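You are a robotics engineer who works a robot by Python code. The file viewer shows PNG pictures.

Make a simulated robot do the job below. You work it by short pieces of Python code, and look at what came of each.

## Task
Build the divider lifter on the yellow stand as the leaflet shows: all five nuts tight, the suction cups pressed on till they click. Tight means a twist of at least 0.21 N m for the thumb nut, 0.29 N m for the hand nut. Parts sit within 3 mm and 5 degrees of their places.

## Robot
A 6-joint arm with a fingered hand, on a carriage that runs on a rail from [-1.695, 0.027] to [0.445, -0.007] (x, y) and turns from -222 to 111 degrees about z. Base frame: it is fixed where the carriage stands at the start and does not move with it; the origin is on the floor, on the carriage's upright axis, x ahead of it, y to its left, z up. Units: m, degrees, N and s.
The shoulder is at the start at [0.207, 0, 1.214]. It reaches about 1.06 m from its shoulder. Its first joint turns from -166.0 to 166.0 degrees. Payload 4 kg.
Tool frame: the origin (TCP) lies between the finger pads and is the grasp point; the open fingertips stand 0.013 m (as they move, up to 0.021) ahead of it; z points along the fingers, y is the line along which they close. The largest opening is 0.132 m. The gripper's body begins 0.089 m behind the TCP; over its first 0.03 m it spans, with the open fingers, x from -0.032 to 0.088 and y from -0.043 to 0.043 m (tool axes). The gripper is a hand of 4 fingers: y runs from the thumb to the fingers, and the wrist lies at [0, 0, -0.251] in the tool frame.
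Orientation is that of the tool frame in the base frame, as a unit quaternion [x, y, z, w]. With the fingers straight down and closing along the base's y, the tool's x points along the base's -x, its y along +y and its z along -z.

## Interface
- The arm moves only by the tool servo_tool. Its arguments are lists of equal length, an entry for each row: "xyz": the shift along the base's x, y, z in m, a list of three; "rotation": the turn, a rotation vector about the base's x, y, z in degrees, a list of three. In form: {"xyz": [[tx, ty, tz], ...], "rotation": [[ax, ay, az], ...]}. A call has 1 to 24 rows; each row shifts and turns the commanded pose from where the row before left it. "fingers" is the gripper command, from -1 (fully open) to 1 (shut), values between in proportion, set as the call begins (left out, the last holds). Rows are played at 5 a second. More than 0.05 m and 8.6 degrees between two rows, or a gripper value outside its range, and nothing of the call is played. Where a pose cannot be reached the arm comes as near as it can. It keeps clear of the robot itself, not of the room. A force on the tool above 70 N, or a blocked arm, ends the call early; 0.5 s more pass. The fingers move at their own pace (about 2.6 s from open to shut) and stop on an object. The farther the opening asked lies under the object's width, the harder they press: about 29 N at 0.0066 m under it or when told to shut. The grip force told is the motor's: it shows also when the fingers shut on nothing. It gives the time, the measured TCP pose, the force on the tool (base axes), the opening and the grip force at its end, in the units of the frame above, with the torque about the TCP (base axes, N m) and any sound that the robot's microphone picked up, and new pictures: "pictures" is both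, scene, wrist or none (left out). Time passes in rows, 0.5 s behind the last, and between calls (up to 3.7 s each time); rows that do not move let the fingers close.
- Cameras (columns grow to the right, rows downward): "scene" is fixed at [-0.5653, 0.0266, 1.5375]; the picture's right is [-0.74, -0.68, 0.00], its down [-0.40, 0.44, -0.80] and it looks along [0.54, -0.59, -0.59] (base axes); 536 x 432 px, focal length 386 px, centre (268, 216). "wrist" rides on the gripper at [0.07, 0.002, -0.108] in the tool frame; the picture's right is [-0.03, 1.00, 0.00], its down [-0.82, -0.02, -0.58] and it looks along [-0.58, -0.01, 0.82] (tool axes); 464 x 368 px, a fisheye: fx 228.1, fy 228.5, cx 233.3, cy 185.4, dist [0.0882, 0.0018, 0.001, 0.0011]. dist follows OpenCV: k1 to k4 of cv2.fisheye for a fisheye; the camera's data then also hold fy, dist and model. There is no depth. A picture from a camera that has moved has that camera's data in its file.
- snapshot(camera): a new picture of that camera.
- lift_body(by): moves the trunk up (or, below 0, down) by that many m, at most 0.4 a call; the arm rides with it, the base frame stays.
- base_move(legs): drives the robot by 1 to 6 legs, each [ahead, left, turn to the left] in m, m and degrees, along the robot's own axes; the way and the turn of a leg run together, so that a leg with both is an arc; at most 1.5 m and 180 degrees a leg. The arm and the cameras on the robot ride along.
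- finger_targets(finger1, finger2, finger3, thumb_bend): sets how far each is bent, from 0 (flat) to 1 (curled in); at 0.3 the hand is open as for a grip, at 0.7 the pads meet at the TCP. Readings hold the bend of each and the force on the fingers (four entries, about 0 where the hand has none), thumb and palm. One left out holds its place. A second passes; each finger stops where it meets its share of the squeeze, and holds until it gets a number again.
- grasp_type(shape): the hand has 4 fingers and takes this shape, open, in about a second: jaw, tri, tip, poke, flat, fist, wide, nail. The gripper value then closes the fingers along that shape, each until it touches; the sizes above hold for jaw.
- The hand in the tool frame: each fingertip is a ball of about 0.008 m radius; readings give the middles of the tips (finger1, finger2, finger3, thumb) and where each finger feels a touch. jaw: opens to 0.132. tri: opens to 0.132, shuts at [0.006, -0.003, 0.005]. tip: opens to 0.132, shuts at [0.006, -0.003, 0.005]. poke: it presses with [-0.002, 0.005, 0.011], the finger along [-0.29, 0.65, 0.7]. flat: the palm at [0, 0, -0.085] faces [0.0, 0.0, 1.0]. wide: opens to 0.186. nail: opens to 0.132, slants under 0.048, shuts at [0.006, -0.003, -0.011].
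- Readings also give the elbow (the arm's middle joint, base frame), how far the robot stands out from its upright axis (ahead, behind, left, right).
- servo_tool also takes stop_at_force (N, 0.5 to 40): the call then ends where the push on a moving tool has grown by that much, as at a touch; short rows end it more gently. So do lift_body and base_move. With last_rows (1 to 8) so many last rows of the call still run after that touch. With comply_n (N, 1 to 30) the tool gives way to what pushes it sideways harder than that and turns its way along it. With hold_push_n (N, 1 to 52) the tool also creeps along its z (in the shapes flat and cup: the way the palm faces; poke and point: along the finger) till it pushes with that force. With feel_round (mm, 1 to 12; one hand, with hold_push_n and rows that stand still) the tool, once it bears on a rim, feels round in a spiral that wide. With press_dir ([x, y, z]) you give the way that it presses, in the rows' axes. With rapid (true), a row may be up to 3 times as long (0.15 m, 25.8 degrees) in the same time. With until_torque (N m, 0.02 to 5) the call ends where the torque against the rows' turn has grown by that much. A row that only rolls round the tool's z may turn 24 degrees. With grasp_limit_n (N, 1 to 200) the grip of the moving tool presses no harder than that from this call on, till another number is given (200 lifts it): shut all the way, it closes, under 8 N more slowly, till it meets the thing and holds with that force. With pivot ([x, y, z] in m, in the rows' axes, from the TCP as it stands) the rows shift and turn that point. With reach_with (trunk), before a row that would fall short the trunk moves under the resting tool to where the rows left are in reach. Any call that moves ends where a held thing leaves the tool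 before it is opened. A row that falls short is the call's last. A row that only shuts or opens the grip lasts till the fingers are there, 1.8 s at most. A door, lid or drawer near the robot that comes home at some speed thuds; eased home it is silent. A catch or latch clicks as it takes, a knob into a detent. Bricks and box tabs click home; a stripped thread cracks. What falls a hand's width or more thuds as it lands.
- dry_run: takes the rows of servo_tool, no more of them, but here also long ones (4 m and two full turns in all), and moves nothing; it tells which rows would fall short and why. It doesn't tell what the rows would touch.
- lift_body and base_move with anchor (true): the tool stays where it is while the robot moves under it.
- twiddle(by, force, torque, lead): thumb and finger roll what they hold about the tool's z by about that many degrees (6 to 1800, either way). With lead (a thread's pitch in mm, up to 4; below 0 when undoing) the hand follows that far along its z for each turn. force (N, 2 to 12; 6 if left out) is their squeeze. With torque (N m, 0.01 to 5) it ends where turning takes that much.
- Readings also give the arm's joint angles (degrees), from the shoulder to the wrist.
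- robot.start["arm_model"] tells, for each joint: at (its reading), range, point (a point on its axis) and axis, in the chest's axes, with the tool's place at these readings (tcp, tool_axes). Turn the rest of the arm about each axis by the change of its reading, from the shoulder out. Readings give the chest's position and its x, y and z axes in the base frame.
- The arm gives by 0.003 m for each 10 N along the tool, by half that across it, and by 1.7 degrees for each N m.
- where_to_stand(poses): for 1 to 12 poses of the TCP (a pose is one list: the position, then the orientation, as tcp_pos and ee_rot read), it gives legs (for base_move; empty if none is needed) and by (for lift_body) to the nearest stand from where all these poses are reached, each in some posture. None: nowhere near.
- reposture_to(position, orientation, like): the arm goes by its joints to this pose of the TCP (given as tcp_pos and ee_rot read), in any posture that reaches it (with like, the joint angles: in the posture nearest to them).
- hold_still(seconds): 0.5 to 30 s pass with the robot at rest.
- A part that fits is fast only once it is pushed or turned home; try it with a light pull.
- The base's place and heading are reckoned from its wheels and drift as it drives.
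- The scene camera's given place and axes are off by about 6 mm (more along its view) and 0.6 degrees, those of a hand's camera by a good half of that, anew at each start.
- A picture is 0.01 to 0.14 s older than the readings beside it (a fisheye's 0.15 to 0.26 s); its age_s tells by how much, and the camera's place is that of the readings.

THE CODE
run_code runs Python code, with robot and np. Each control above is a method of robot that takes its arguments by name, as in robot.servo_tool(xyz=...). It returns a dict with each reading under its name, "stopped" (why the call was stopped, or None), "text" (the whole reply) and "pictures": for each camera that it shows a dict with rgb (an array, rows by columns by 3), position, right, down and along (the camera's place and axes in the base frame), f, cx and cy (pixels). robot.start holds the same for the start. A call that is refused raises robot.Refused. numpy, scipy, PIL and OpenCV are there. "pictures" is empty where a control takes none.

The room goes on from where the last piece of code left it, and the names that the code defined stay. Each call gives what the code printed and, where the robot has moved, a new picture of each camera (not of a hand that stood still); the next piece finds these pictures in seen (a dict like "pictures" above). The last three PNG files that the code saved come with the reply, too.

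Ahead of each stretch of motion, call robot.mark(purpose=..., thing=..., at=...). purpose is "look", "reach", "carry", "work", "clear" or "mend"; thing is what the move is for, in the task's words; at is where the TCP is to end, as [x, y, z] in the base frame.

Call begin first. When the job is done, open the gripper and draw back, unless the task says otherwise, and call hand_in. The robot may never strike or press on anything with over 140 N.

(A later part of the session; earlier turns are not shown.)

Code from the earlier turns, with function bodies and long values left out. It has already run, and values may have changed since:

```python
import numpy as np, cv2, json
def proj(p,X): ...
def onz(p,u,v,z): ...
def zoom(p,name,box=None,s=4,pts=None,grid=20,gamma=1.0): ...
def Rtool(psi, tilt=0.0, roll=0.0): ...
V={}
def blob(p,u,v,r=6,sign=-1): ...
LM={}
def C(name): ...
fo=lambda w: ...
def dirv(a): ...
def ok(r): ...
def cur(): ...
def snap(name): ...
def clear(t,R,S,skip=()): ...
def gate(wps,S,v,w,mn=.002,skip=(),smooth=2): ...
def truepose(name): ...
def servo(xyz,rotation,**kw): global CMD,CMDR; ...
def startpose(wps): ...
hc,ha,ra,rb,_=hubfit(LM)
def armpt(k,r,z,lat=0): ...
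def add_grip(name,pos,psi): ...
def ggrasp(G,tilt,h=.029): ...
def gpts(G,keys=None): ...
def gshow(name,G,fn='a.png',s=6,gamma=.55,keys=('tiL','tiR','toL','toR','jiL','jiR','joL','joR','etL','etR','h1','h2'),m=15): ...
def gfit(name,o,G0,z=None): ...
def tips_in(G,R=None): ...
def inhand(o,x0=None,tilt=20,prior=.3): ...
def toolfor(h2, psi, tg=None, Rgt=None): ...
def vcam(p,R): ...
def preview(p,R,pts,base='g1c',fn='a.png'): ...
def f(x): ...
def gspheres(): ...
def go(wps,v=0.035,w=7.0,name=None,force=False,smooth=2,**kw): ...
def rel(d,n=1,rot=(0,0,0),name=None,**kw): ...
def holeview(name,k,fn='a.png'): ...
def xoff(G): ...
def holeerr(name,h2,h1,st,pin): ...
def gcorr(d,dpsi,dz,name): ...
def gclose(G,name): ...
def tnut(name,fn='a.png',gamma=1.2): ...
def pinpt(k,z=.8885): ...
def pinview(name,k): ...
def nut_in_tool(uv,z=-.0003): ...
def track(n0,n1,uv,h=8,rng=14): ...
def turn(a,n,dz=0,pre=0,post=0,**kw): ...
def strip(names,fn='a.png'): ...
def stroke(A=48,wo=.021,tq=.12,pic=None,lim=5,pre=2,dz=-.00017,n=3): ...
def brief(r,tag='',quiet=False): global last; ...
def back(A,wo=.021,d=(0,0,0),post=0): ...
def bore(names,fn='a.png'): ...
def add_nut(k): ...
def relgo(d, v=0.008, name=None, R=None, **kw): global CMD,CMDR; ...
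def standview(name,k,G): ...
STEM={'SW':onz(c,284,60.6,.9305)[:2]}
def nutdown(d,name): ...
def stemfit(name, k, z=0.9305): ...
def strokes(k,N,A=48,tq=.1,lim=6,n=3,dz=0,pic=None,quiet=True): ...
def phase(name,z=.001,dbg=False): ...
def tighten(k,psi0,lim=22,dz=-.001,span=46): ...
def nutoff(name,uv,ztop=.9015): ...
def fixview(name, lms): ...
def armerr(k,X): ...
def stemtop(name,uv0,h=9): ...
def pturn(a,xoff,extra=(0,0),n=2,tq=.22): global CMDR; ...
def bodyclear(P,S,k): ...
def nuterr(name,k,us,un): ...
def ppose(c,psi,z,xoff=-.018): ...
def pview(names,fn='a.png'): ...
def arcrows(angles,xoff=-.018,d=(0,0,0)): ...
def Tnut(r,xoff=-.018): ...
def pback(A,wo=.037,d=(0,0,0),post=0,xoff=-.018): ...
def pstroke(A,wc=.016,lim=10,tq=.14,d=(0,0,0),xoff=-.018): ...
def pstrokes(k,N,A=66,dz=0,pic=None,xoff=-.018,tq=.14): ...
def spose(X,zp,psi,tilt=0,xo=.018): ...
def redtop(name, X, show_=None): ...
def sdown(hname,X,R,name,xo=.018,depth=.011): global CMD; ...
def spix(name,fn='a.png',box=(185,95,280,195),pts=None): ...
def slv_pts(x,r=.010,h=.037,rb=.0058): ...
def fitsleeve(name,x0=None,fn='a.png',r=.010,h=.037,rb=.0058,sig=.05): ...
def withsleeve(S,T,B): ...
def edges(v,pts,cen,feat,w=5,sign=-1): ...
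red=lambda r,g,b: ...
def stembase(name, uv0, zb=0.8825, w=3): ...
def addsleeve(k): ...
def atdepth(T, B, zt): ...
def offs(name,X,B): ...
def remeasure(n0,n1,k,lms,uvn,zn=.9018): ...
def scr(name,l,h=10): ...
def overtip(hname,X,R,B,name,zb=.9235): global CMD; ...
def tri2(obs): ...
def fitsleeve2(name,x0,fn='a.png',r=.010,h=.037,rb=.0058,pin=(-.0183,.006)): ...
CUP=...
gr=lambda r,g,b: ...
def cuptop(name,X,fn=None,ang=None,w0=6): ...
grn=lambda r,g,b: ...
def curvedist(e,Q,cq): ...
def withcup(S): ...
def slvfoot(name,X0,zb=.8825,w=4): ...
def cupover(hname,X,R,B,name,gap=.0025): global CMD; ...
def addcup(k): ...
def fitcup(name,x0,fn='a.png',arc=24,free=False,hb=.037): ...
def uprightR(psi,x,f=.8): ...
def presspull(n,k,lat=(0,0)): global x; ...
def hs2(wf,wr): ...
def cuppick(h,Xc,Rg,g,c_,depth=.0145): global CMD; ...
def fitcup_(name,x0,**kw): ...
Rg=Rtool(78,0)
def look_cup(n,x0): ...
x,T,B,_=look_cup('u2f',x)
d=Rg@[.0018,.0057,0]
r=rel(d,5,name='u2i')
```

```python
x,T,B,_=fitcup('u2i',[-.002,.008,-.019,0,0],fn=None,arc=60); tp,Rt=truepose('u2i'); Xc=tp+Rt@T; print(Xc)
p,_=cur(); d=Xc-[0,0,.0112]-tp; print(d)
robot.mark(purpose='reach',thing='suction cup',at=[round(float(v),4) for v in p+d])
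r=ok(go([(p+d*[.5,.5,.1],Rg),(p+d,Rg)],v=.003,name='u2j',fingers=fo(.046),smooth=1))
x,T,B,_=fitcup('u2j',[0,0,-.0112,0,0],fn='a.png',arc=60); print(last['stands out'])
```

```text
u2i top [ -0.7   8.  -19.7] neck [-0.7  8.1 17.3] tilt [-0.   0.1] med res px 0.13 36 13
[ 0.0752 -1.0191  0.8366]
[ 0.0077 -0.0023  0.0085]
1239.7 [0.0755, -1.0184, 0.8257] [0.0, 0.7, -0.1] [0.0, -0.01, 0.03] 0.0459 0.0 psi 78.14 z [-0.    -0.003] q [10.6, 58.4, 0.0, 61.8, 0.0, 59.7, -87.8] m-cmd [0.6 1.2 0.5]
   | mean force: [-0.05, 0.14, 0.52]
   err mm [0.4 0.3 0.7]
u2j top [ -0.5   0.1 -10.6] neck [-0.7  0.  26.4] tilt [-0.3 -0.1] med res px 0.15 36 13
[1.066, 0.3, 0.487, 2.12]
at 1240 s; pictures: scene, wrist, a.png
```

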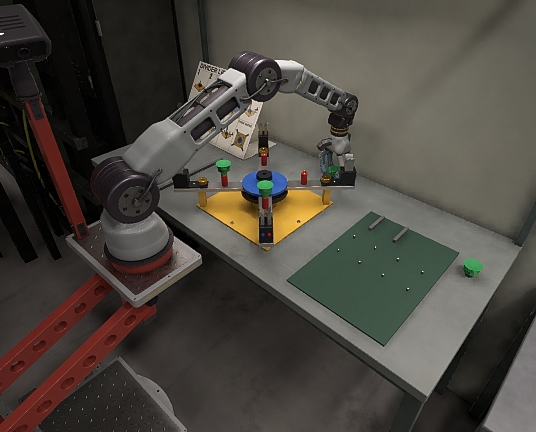

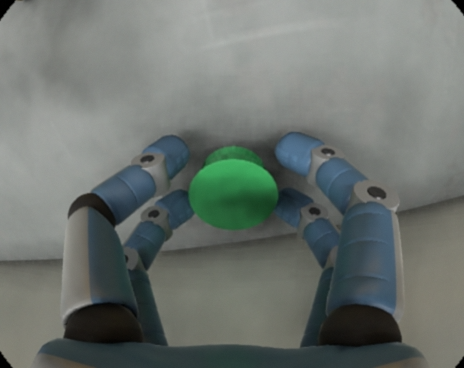

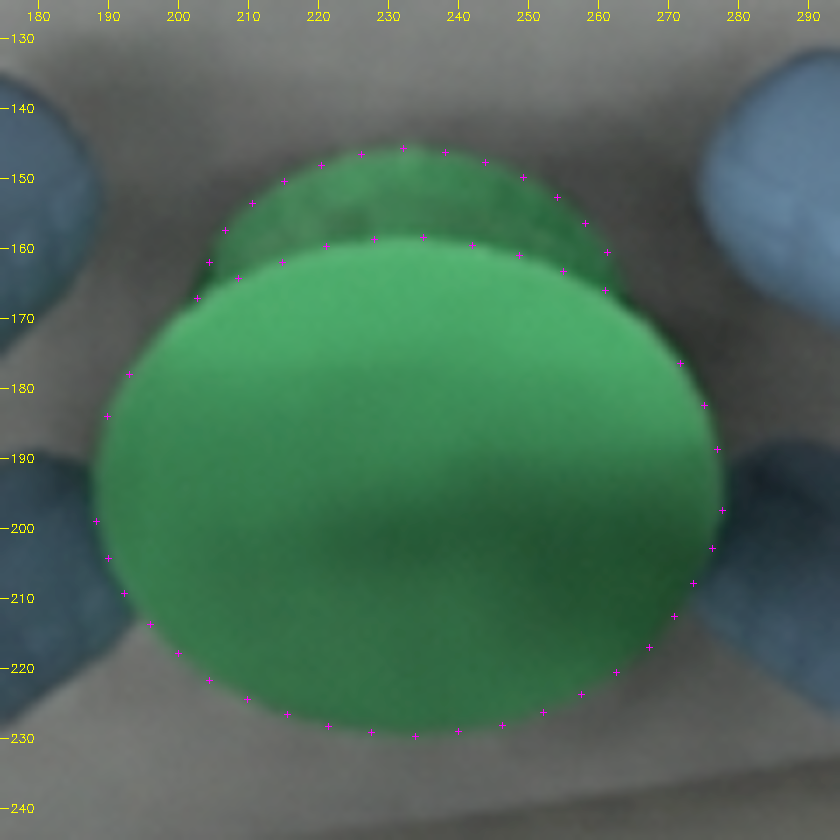

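```python
r=servo([[0,0,0]]*4,[[0,0,0]]*4,fingers=fo(.011),grasp_limit_n=8); brief(r); print(r['fingertips'],r.get('touch'))
_=snap('u2k'); x,T,B,_=fitcup('u2k',[0,0,-.0118,0,0],fn='a.png')
```

```text
1241.3 p [0.0754, -1.0184, 0.8255] psi 78.1 F [-0.1, 0.5, 0.0] T [-0.02, 0.0, 0.02] w 0.0211 5.8 [1.3, 4.8, 2.7, 0.1, 4.9] []
[[0.0181, 0.0122, 0.0028], [-0.018, 0.0169, 0.0033], [-0.0181, -0.0132, 0.0033], [0.0189, -0.0173, 0.0034]] [[0.0164, 0.0103, 0.0019], [-0.0155, 0.0113, 0.0033], [-0.0161, -0.0118, 0.0028], [0.0139, -0.0154, 0.0038]]
u2k top [ -0.9  -1.1 -13. ] neck [-1.6 -0.6 23.9] tilt [-1.1  0.8] med res px 0.13 36 11
at 1241 s; pictures: scene, wrist, a.png
```

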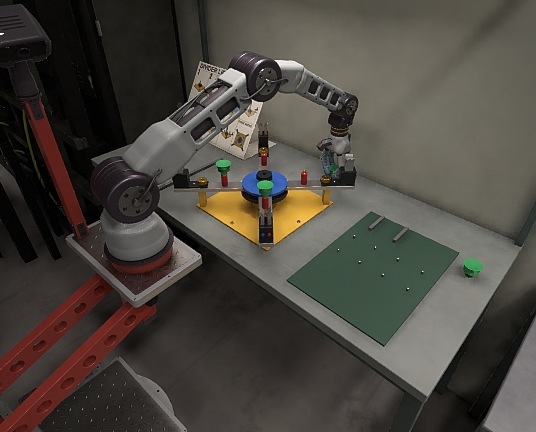

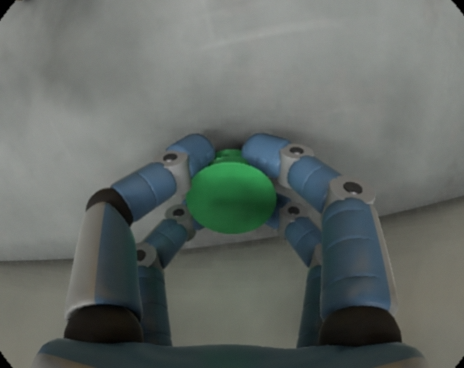

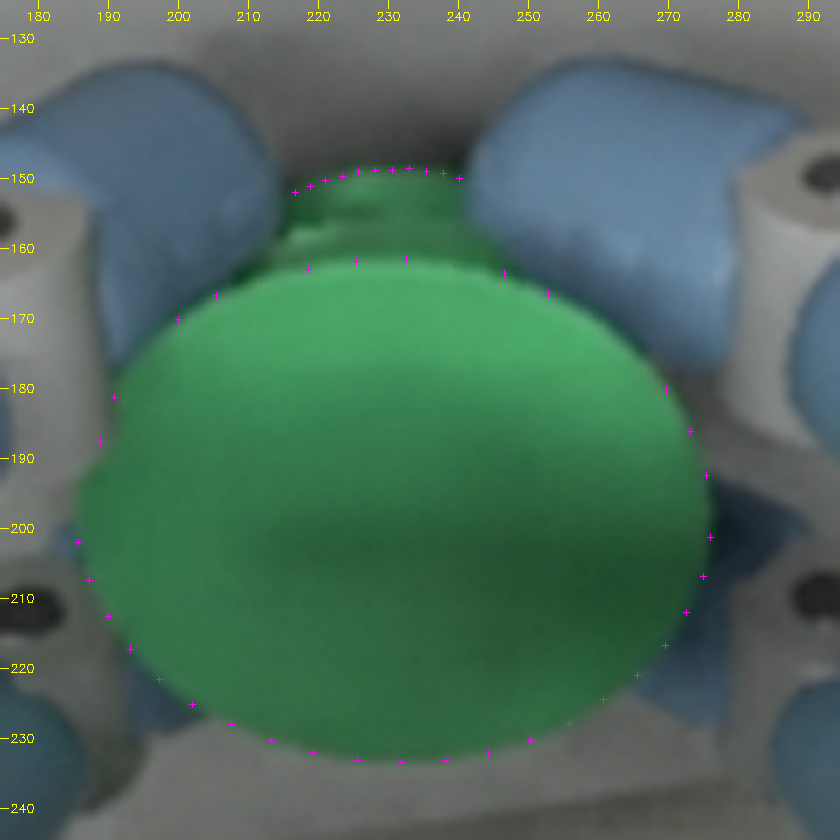

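```python
S=withcup(hs2(.018,.018))
k='SE'; R=Rtool(70); p,R0=cur(); STEM['SE']=armpt('SE',.1248,0)[:2]; tip=np.r_[STEM[k],.9305]; pf=np.r_[STEM[k],.9195]-R@B
ph=tip+[0,0,.018]-R@B-.014*dirv(70)
print(clear(pf,R,hs2(.05,.05),('stem'+k,'slv'+k))[:3])
wps=[(p+[0,.004,.035],R0),(np.r_[.11,-.97,.93],Rtool(76)),(np.r_[.195,-.865,.985],R),(ph,R)]
gate(wps,S,.024,6,mn=.004,skip=('table',))
robot.mark(purpose='carry',thing='suction cup to its stem',at=[round(float(v),4) for v in pf])
CMD=None
r=ok(go(wps,v=.024,w=6,name='u2v')); print(r['finger forces'],r['fingertips'])
x,T1,B1,_=fitcup('u2v',x,fn='a.png')
spix('u2v','b.png',(195,75,275,175),pts=np.array([proj(C('u2v'),X) for X in [tip,np.r_[STEM[k],.9195]]]))
```

```text
[(np.float64(0.0324), 'tnSE'), (np.float64(0.037), 'studSE'), (np.float64(0.0384), 'disc')]
clearance 0.0166 wall row 0 of 16
1245.0 [0.228, -0.8235, 0.9734] [-1.0, 0.1, -1.0] [0.0, -0.03, -0.05] 0.021 6.1 psi 70.05 z [-0.004  0.002] q [-2.5, 22.7, 0.0, 104.4, -0.2, 53.1, -66.5] m-cmd [ 0.3 -0.2  0.7]
   | mean force: [-0.45, 0.55, 0.02]
   | touch: [[0.0158, 0.0101, 0.0022], [-0.0153, 0.0111, 0.003], [-0.0168, -0.0126, 0.003], [0.0132, -0.015, 0.0041]]
   err mm [ 0.4 -0.3  1. ]
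[1.5, 4.7, 2.6, 0.0, 4.9, 0.1] [[0.0181, 0.0122, 0.0028], [-0.018, 0.0169, 0.0033], [-0.0181, -0.0132, 0.0033], [0.0189, -0.0173, 0.0034]]
u2v top [ -0.3  -1.4 -13.4] neck [-0.9 -0.3 23.5] tilt [-0.9  1.6] med res px 0.23 36 5
at 1245 s; pictures: scene, wrist, a.png, b.png
```

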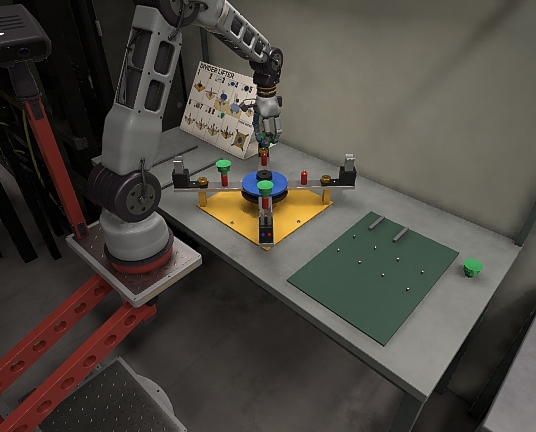

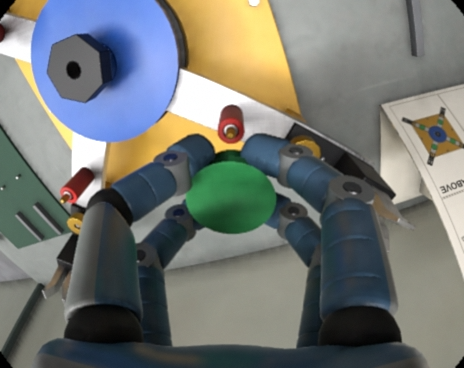

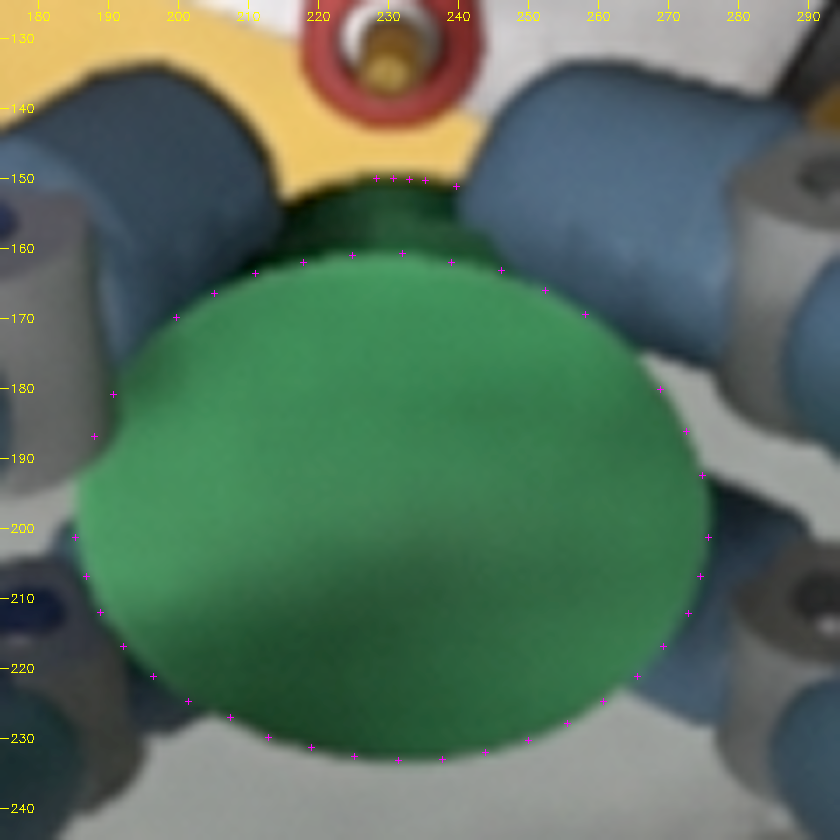

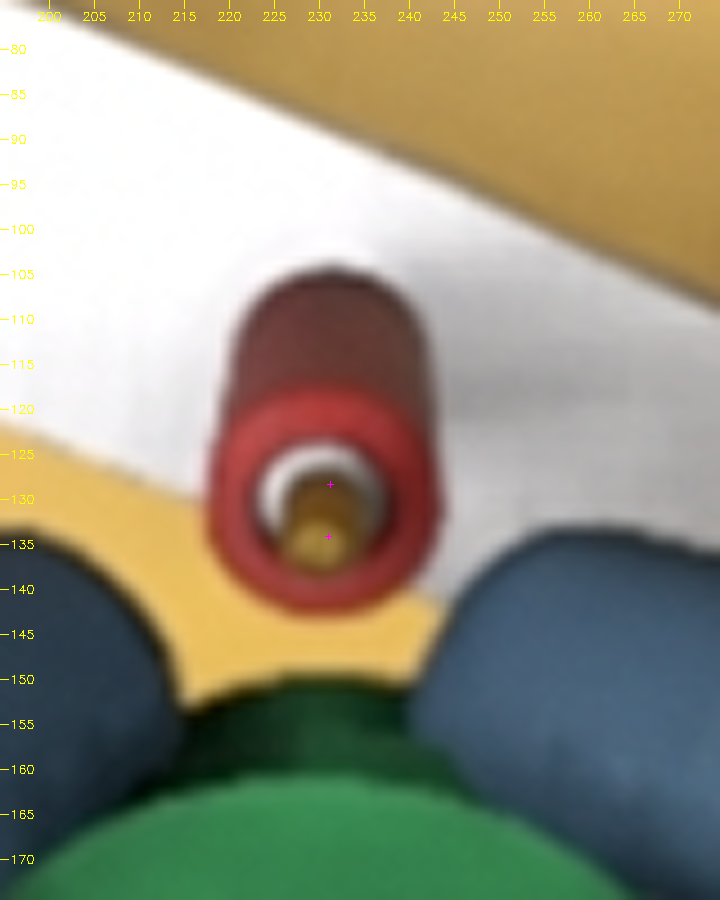

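```python
B=np.array([-.0014,-.0005,.0238]); R=uprightR(70,np.array([0,0,0,-.018,.018]))
Xt=onz(C('u2v'),230.0,135.2,.9305); print(Xt,onz(C('u2v'),230.3,130.0,.9195))
X1,e=cupover('u2v',Xt,R,B,'u2w')
x,T1,B1,_=fitcup('u2w',x,fn=None); tp,Rt=truepose('u2w'); print(np.round((X1-(tp+Rt@B1))*1e3,1),Rt@(B1-T1)/.037)
spix('u2w','b.png',(195,95,275,175))
```

```text
[ 0.2303 -0.8119  0.9305] [ 0.2302 -0.8123  0.9195]
u2v sleeve foot [ 0.2302 -0.8131  0.8825] med res mm 0.05 17
d [ 0.0036  0.013  -0.0162]
1246.9 [0.2314, -0.8103, 0.9556] [-0.4, -0.1, -0.2] [0.03, 0.02, 0.02] 0.021 6.0 psi 70.04 z [-0.004  0.024] q [-3.1, 23.0, 0.0, 107.0, -0.4, 51.4, -65.6] m-cmd [-0.1  0.1 -1.5]
   | mean force: [0.15, -0.3, -0.16]
   | touch: [[0.0156, 0.0102, 0.0023], [-0.0154, 0.0118, 0.003], [-0.0158, -0.0116, 0.003], [0.0138, -0.014, 0.0048]]
   err mm [-0.2  0.2 -1.6]
u2w sleeve foot [ 0.2312 -0.8132  0.8825] med res mm 0.10 17
tip - neck, world mm [ 0.1 -1.1 -1.6] tool [-1.   0.5 -0. ]
u2w top [ -1.   -1.4 -12.6] neck [-2.6 -0.8 24.4] tilt [-2.5  1. ] med res px 0.26 36 11
[ 0.8  0.  -1. ] [-0.0065 -0.0245 -0.9997]
at 1247 s; pictures: scene, wrist, b.png
```

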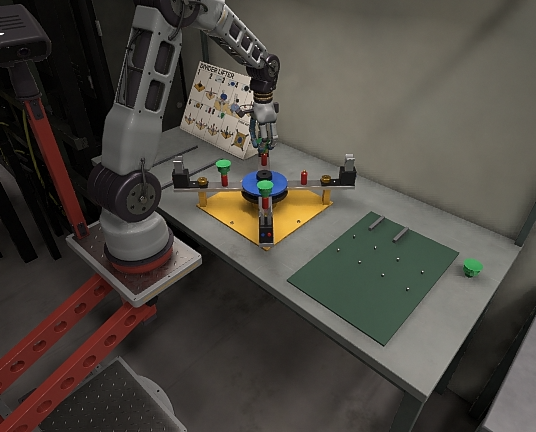

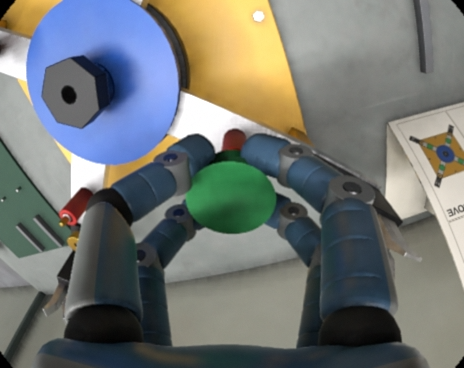

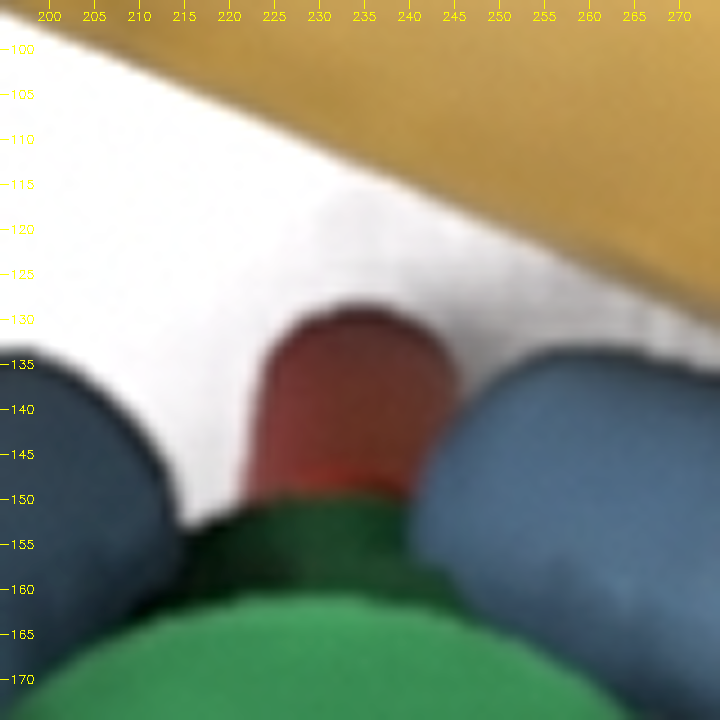

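```python
rows=[[.0004,-.0006,-.0005],[0,0,-.001]]+[[0,0,-.002]]*7
r=servo(rows,[[0,0,0]]*len(rows),stop_at_force=5); brief(r); _=snap('u2s'); print(r['fingertips'])
x,T1,B1,_=fitcup('u2s',x,fn='a.png'); F1=slvfoot('u2s',X1); tp,Rt=truepose('u2s'); print('top',tp+Rt@T1,'neck',tp+Rt@B1)
```

```text
1249.3 p [0.2306, -0.8116, 0.9446] psi 69.9 F [-0.2, -0.4, -2.1] T [-0.01, -0.04, -0.07] w 0.0207 7.8 [3.5, 7.9, 5.5, 0.0, 7.2] ['heard: snap', "stopped in row 9: the force on the tool changed by as much as was asked; the commanded pose now lies on the row's line, as far along as the tool got"]
[[0.0179, 0.011, 0.0028], [-0.0173, 0.0161, 0.0042], [-0.0181, -0.0132, 0.0033], [0.0191, -0.0159, 0.0035]]
u2s top [ -2.   -1.  -12.1] neck [-3.2  0.4 24.8] tilt [-1.8  2.2] med res px 0.19 36 9
u2s sleeve foot [ 0.2301 -0.813   0.8825] med res mm 0.07 17
top [ 0.2297 -0.8139  0.9567] neck [ 0.2304 -0.8147  0.9197]
at 1249 s; pictures: scene, wrist, a.png
```

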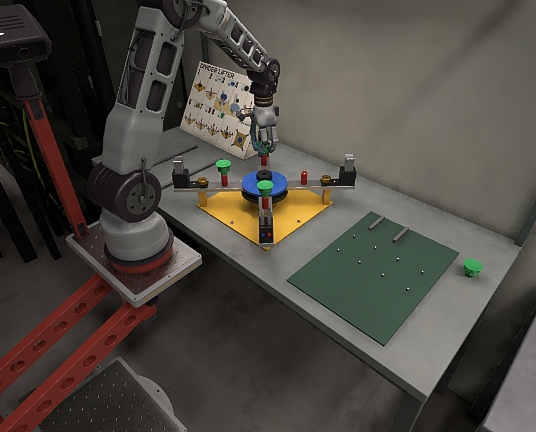

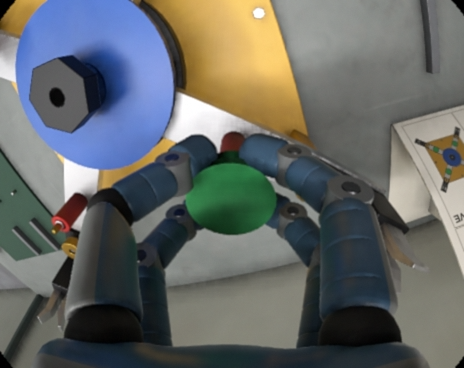

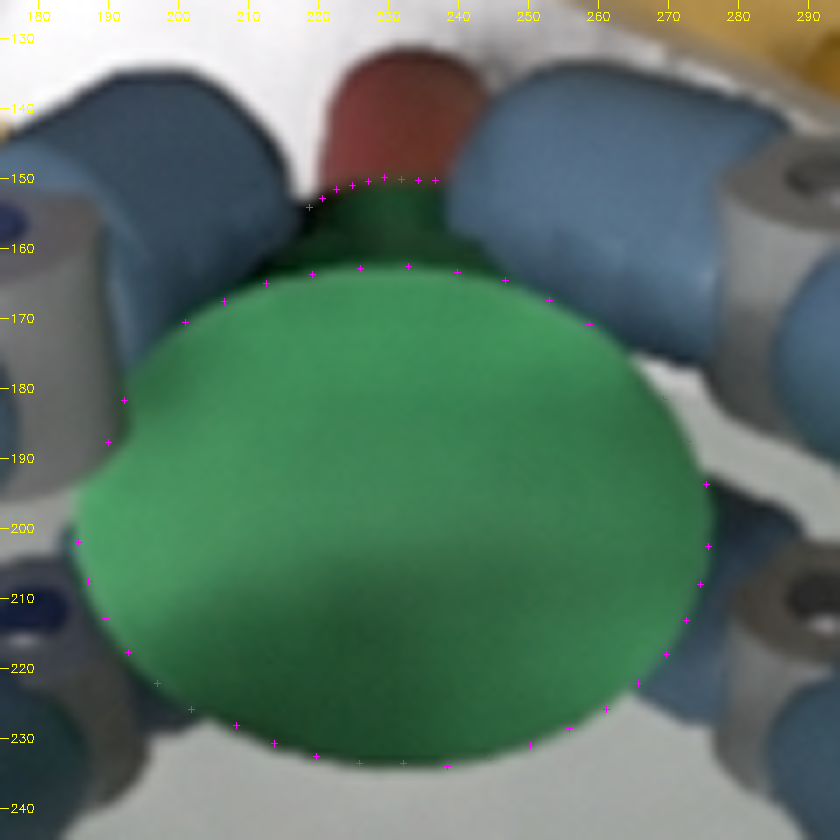

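```python
def presspull(n,k,lat=(0,0),dn=.0024):
    global x
    p,_=cur()
    robot.mark(purpose='work',thing='suction cup, pressed home and tried with a light pull',at=[round(float(v),4) for v in p])
    r=servo([[lat[0],lat[1],-dn/3],[0,0,-dn/3],[0,0,-dn/3],[0,0,0],[0,0,0]],[[0,0,0]]*5); brief(r); f=r['mean force']; print('press',f); snap(n+'p')
    x,T1,B1,_=fitcup(n+'p',x,fn=None); tp,Rt=truepose(n+'p'); print('top',tp+Rt@T1)
    up=min(max((f[2]+3.2)/2400,.002),.005)
    r=servo([[0,0,up/3]]*3+[[0,0,0]]*2,[[0,0,0]]*5); brief(r); print('pull',r['mean force']); snap(n+'q')
    x,T1,B1,_=fitcup(n+'q',x,fn=None); tp,Rt=truepose(n+'q'); print('top',tp+Rt@T1); return r
r=presspull('u2','SE',(0,0),.0033)
```

```text
1250.4 p [0.2317, -0.8106, 0.9444] psi 69.9 F [-0.6, -3.3, 3.4] T [-0.02, 0.0, 0.0] w 0.0206 7.7 [3.5, 7.8, 5.7, 0.0, 4.9] []
press [-0.64, -4.13, 3.65]
u2p top [ -1.7  -1.1 -13.3] neck [-2.7 -0.1 23.7] tilt [-1.5  1.5] med res px 0.27 36 9
top [ 0.2307 -0.8133  0.9579]
 1251.5 p [0.232, -0.8107, 0.9447] psi 69.9 F [-2.4, -2.5, 0.0] T [-0.04, 0.01, 0.01] w 0.0205 8.4 [3.3, 7.2, 5.9, 0.1, 5.3] []
pull [-1.83, -3.08, -0.22]
u2q top [ -1.9  -1.2 -12.8] neck [-2.8 -0.  24.2] tilt [-1.5  1.9] med res px 0.20 36 8
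top [ 0.2307 -0.8135  0.9577]
at 1252 s; pictures: scene, wrist
```

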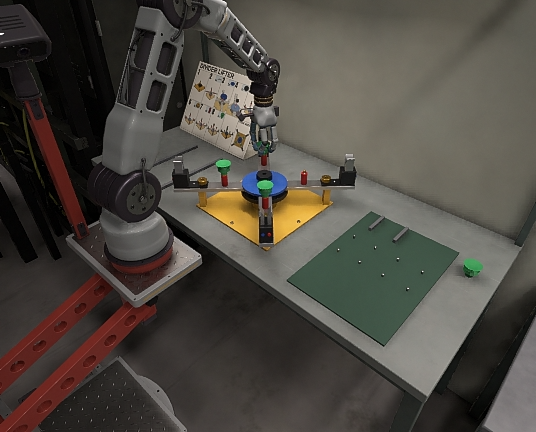

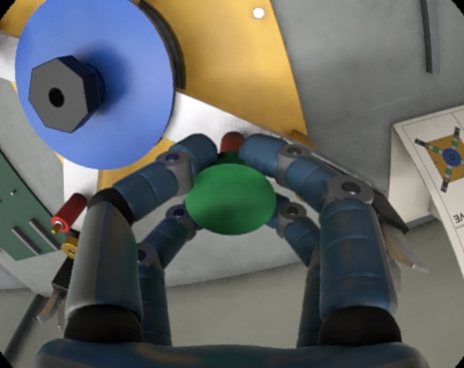

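```python
r=servo([[-.0005,-.0008,.0009],[0,0,.0009],[0,0,0],[0,0,0]],[[0,0,0]]*4); brief(r); print('pull',r['mean force']); _=snap('u2r')
x,T1,B1,_=fitcup('u2r',x,fn=None); tp,Rt=truepose('u2r'); print('top',tp+Rt@T1)
for n in ('u2v','u2w','u2s','u2q','u2r'):
    c=C(n); h_=blob(V[n],*proj(c,LM['hole']),12,-1); print(n,h_,proj(c,LM['hole']))
zoom(V['u2r'],'a.png',(160,0,440,280),3,grid=10,gamma=1.2,pts=np.array([proj(C('u2r'),armpt('SE',r_,.8825,.019)) for r_ in np.arange(.08,.29,.02)]))
```

```text
1252.4 p [0.2309, -0.8128, 0.9449] psi 69.9 F [1.3, -1.0, -5.0] T [-0.04, 0.01, -0.01] w 0.0196 7.7 [3.3, 6.5, 4.9, 0.0, 6.3] []
pull [-0.05, -0.71, -4.25]
u2r top [ -1.2  -1.4 -12.9] neck [-2.3 -1.1 24.1] tilt [-1.6  0.6] med res px 0.24 36 10
top [ 0.2302 -0.8142  0.9582]
u2v [73.1323 69.6756] [75.042  68.8856]
u2w [68.3896 94.4422] [69.7204 93.8608]
u2s [56.5593 96.9622] [59.0943 95.0393]
u2q [55.8903 97.1181] [58.2353 96.1265]
u2r [56.7462 96.6132] [58.2737 93.6576]
at 1252 s; pictures: scene, wrist, a.png
```

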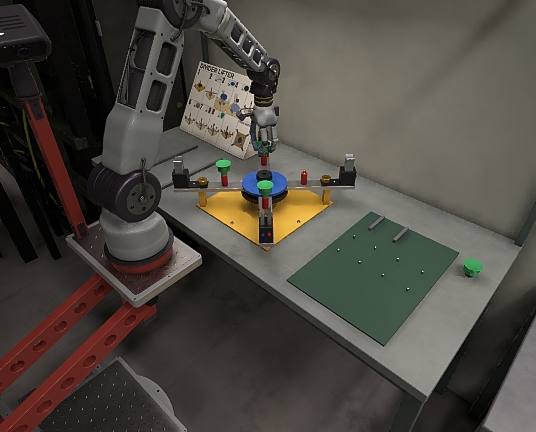

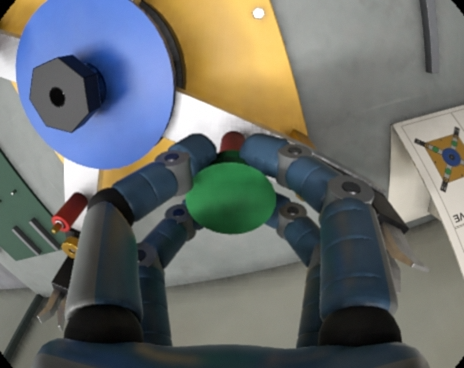

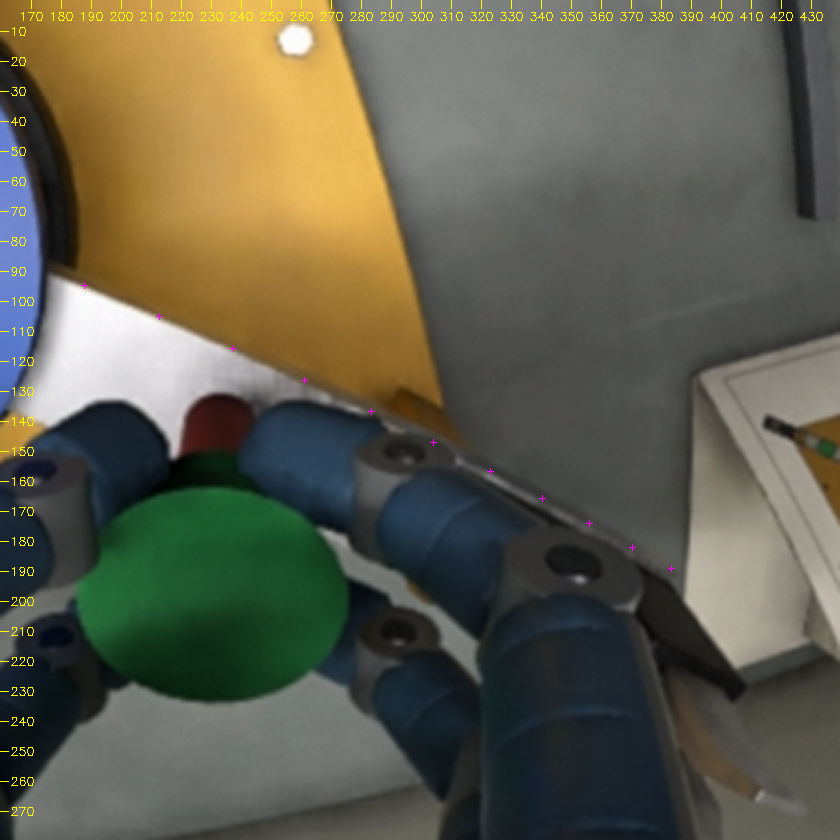

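```python
pts={'jaw':(416,265),'body':(405,228),'leaf':(392,126),'leaf2':(432,215),'scrE':(258,13),'hole':(56.6,97),'rail':(428,70)}
for n in ('u2p','u2q','u2r'): print(n,{l:np.round(track('u2s',n,uv,h=7,rng=6)[0]-uv,2).tolist() for l,uv in pts.items()})
LM['hole']=np.r_[hc[:2],.9195]
for n in ('u2v','u2w','u2r'):
    fixview(n,{'hole':blob(V[n],*proj(C(n),LM['hole']),12,-1),**({'scrE':scr(n,'scrE',9)} if n!='u2v' else {})})
c=C('u2r'); zoom(V['u2r'],'a.png',(340,160,450,290),7,grid=10,gamma=.8,pts=np.array([proj(c,armpt('SE',r_,z,l)) for r_,z,l in((.283,.8825,.019),(.283,.9315,.0175),(.238,.9315,.0175),(.283,.8745,.019))]))
c=C('u2v'); zoom(V['u2v'],'b.png',(270,110,420,240),6,grid=10,gamma=.8,pts=np.array([proj(c,armpt('SE',r_,z,l)) for r_,z,l in((.283,.8825,.019),(.283,.9315,.0175),(.238,.9315,.0175),(.1945,.9018,0))]))
addcup('SE')
s=seen['scene']; zoom(s,'c.png',(440,240,505,300),12,pts=proj(s,CUP['cup4']),grid=10)
```

```text
u2p {'jaw': [0.0, 0.5], 'body': [0.0, 0.0], 'leaf': [0.0, -0.25], 'leaf2': [-0.25, -0.25], 'scrE': [0.0, -0.5], 'hole': [-0.75, 0.5], 'rail': [0.25, -0.25]}
u2q {'jaw': [-0.25, 0.25], 'body': [-0.25, 0.0], 'leaf': [-0.25, 0.0], 'leaf2': [-0.25, 0.0], 'scrE': [-0.25, -0.25], 'hole': [-0.75, 0.0], 'rail': [0.0, 0.0]}
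u2r {'jaw': [-0.5, -0.75], 'body': [-0.5, -0.25], 'leaf': [-0.5, 0.0], 'leaf2': [-0.5, -0.25], 'scrE': [-0.25, 0.0], 'hole': [0.25, 0.0], 'rail': [-0.5, 0.0]}
fix mm [ 0.3  0.  -0.2] deg [-0.   -0.05 -0.01] {'hole': [73.1, 69.7]}
fix mm [ 0.   0.1 -0. ] deg [ 0.07 -0.02  0.08] {'hole': [68.4, 94.4], 'scrE': [258.1, 15.7]}
fix mm [ 0.4  1.  -0.5] deg [ 0.15 -0.07  0.02] {'hole': [56.7, 96.6], 'scrE': [258.1, 12.7]}
at 1252 s; pictures: a.png, b.png, c.png
```

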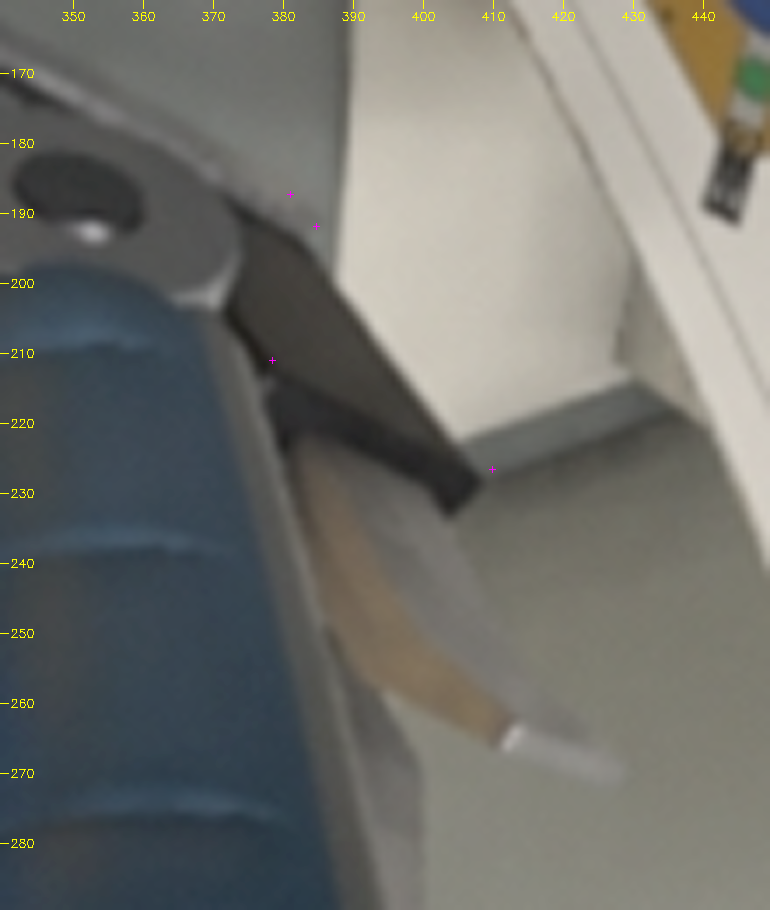

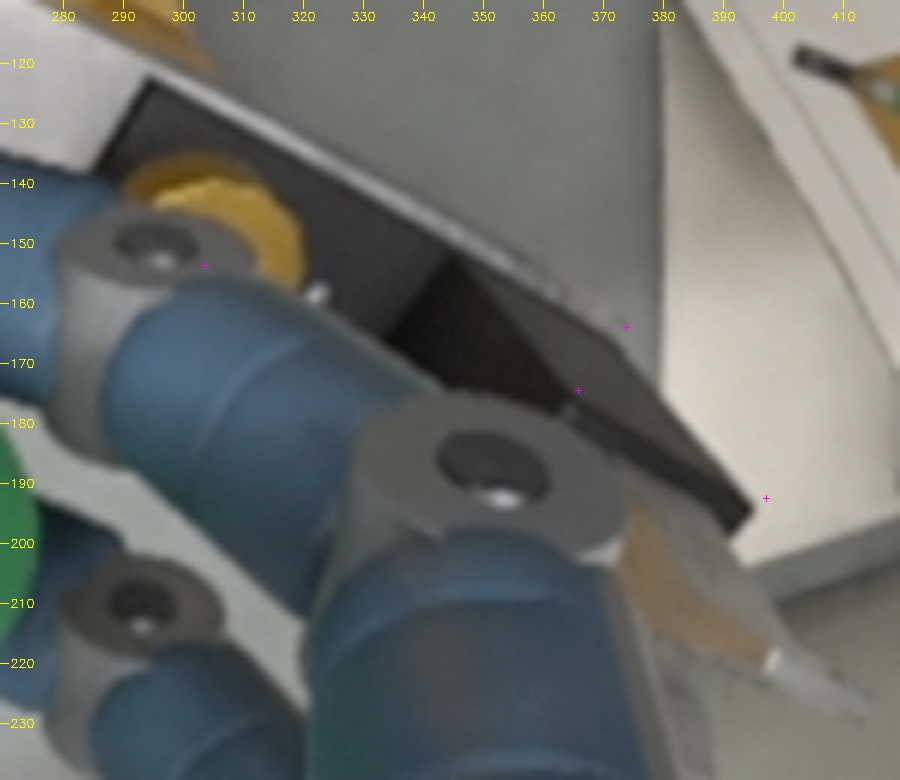

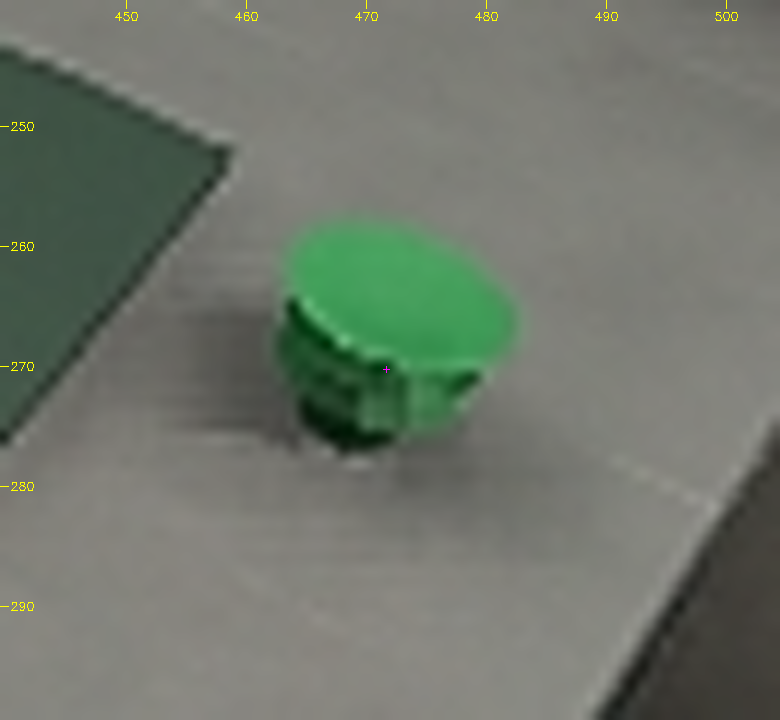

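```python
obs=[]
for n in ('g3h','t4m','v2c','u2v'):
    q=proj(C(n),CUP['cup4']); print(n,q)
p,R0=cur(); S=hs2(.054,.054)
wps=[(p+[0,0,.035],Rtool(70)),(p+[-.012,.002,.075],Rtool(70))]
gate(wps,S,.02,6,mn=.003)
print(min(clear(wps[-1][0]+[-t,.0157*t,0],Rtool(70),S)[0] for t in np.linspace(0,.25,11)))
robot.mark(purpose='clear',thing='suction cup',at=[round(float(v),4) for v in wps[-1][0]])
r=servo([[0,0,-.0014],[0,0,0],[0,0,0],[0,0,0]],[[0,0,0]]*4,fingers=fo(.054)); brief(r)
assert max(r['finger forces'])<.6
CMD=None
r=ok(go(wps,v=.02,w=6,name='u2o'))
robot.mark(purpose='reach',thing='suction cup',at=[-.467,-.852,.8255])
r=robot.base_move(legs=[[-.0087,-.25,0]]); brief(r); print(r['robot x, y, heading'],r['chest position'])
cp=np.array(r['chest position']); cR=np.array(r['chest axes']).T; CMD=None; CMDR=None
_=snap('u4a'); zoom(V['u2o'],'a.png',None,2); zoom(V['u4a'],'b.png',None,2)
```

```text
g3h [121.7776 169.8947]
t4m [391.2862 229.7948]
v2c [442.7653 313.2756]
u2v [-14.9693 243.8662]
clearance 0.0074 cupSE row 0 of 6
(np.float64(0.0484), 'cupSE')
 1253.3 p [0.2322, -0.813, 0.9451] psi 69.9 F [0.3, 1.2, -0.5] T [0.02, 0.02, -0.01] w 0.0548 0.0 [0.1, 0.1, 0.0, 0.1, 0.0] []
1255.0 [0.2169, -0.81, 1.0207] [-0.8, 0.6, 0.2] [-0.01, 0.02, 0.0] 0.0547 0.1 psi 69.96 z [-0.002  0.003] q [-1.4, 17.9, 0.0, 103.7, -0.1, 58.5, -67.6] m-cmd [-1.4  0.6  0.6]
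   | mean force: [-0.01, 0.02, 0.15]
   err mm [-2.   0.8  0.8]
 1256.9 p [-0.033, -0.8051, 1.0202] psi 70.0 F [0.1, 0.3, 0.0] T [0.0, 0.0, -0.01] w 0.0547 0.0 [0.0, 0.1, 0.0, 0.1, 0.1] []
[-0.0577, 0.0013, -89.3] [-0.0527, -0.2969, 1.0444]
at 1257 s; pictures: scene, wrist, a.png, b.png
```

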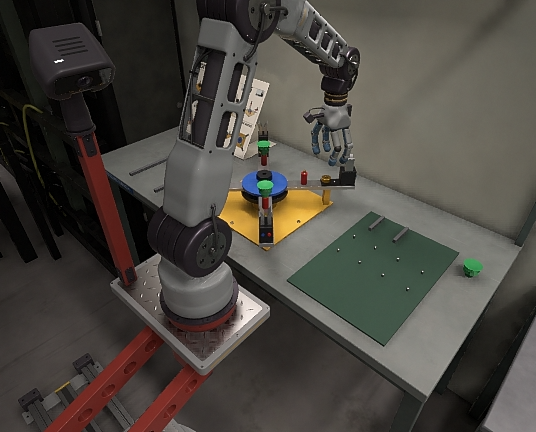

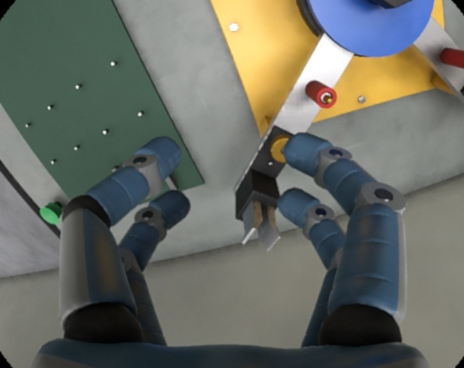

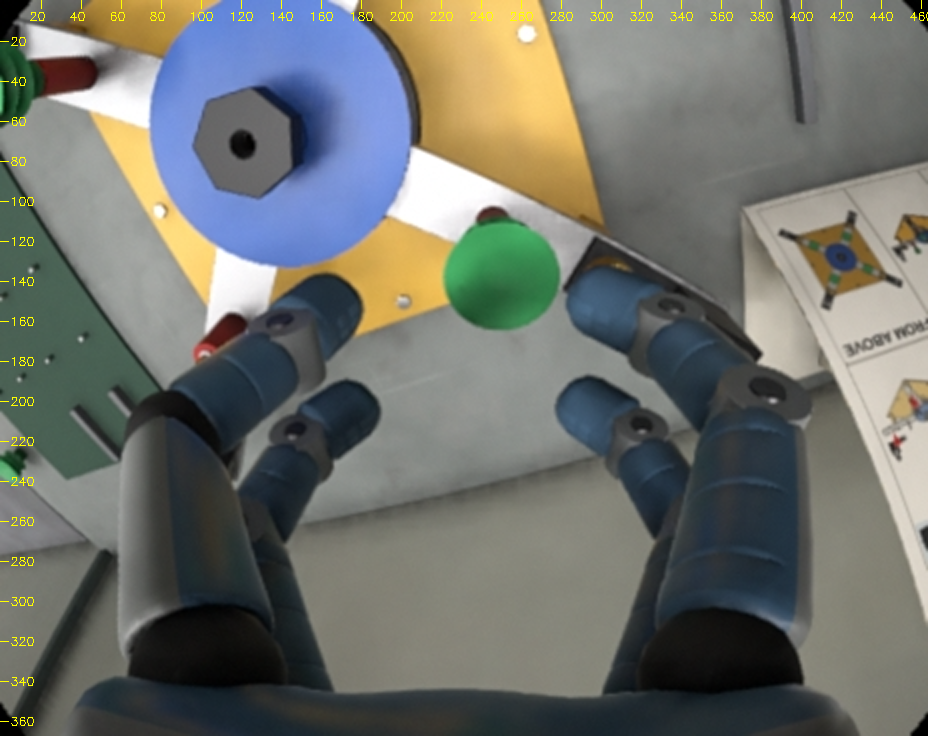

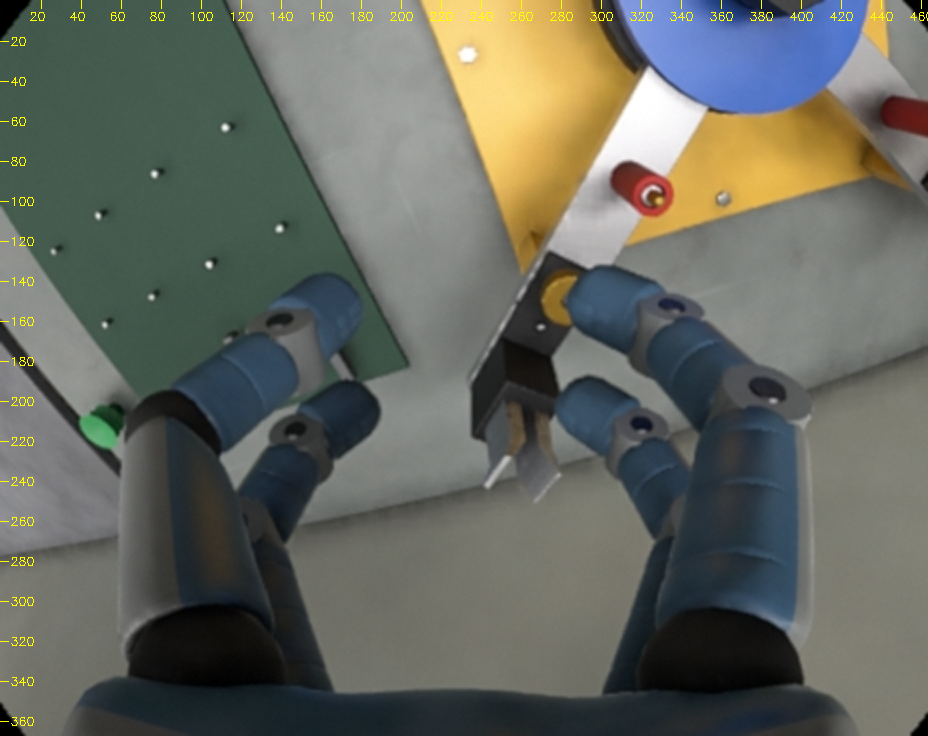

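```python
c=C('u4a'); Xc=onz(c,49.5,214.3,.8365); print(Xc, tri2([('u4a',(49.5,214.3)),('v2c',(444.8,312.5))]))
fixview('u4a',{l:scr('u4a',l,9) for l in('scrW','scrS')}); c=C('u4a')
armerr('SW',onz(c,*stemtop('u4a',(328.5,99.8)),.9305)); armerr('SW',onz(c,*blob(V['u4a'],269.8,163,3,1),.891))
zoom(V['u4a'],'b.png',(220,110,320,260),6,grid=10,gamma=.7,pts=np.array([proj(c,armpt('SW',r_,z,l)) for r_,z,l in((.283,.8825,-.019),(.2,.8825,-.019),(.283,.9325,.0172),(.238,.9325,.0172),(.283,.9325,-.0172),(.238,.9325,-.0172),(.1945,.9018,0))]))
p,R0=cur(); Rg=Rtool(70); pg=Xc-[0,0,.011]; hov=pg+[0,0,.042]-.004*Rg[:,0]
wps=[(np.r_[-.14,-.815,1.015],Rg),(np.r_[-.38,-.84,.94],Rg),(hov+[.012,0,.02],Rg),(hov,Rg)]
gate(wps,S,.036,6,mn=.004)
r=ok(go(wps,v=.036,w=6,name='u4h'))
Xc,rr=cuptop('u4h',Xc,'a.png',w0=12)
```

```text
[-0.4638 -0.8538  0.8365] [-0.4592 -0.8533  0.8394]
fix mm [-0.4  0.4  0. ] deg [0.08 0.07 0.05] {'scrW': [233.3, 26.7], 'scrS': [361.3, 99.0]}
SW r 0.1242 angle off -1.32 deg = -2.9 mm
SW r 0.2205 angle off -0.34 deg = -1.3 mm
clearance 0.0498 gSWj row 1 of 15
1260.6 [-0.4652, -0.8573, 0.866] [0.1, -0.5, -0.2] [-0.01, 0.0, 0.02] 0.0547 0.1 psi 69.96 z [-0.002  0.003] q [37.1, 51.0, 0.0, 70.3, -0.2, 58.7, -106.0] m-cmd [-0.1  0.2 -1. ]
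   | mean force: [-0.24, 0.55, -0.39]
   err mm [-0.1  0.2 -1.5]
u4h cup top [-0.4688 -0.8547  0.8365] r 0.0230 med res mm 0.06
at 1261 s; pictures: scene, wrist, b.png, a.png
```

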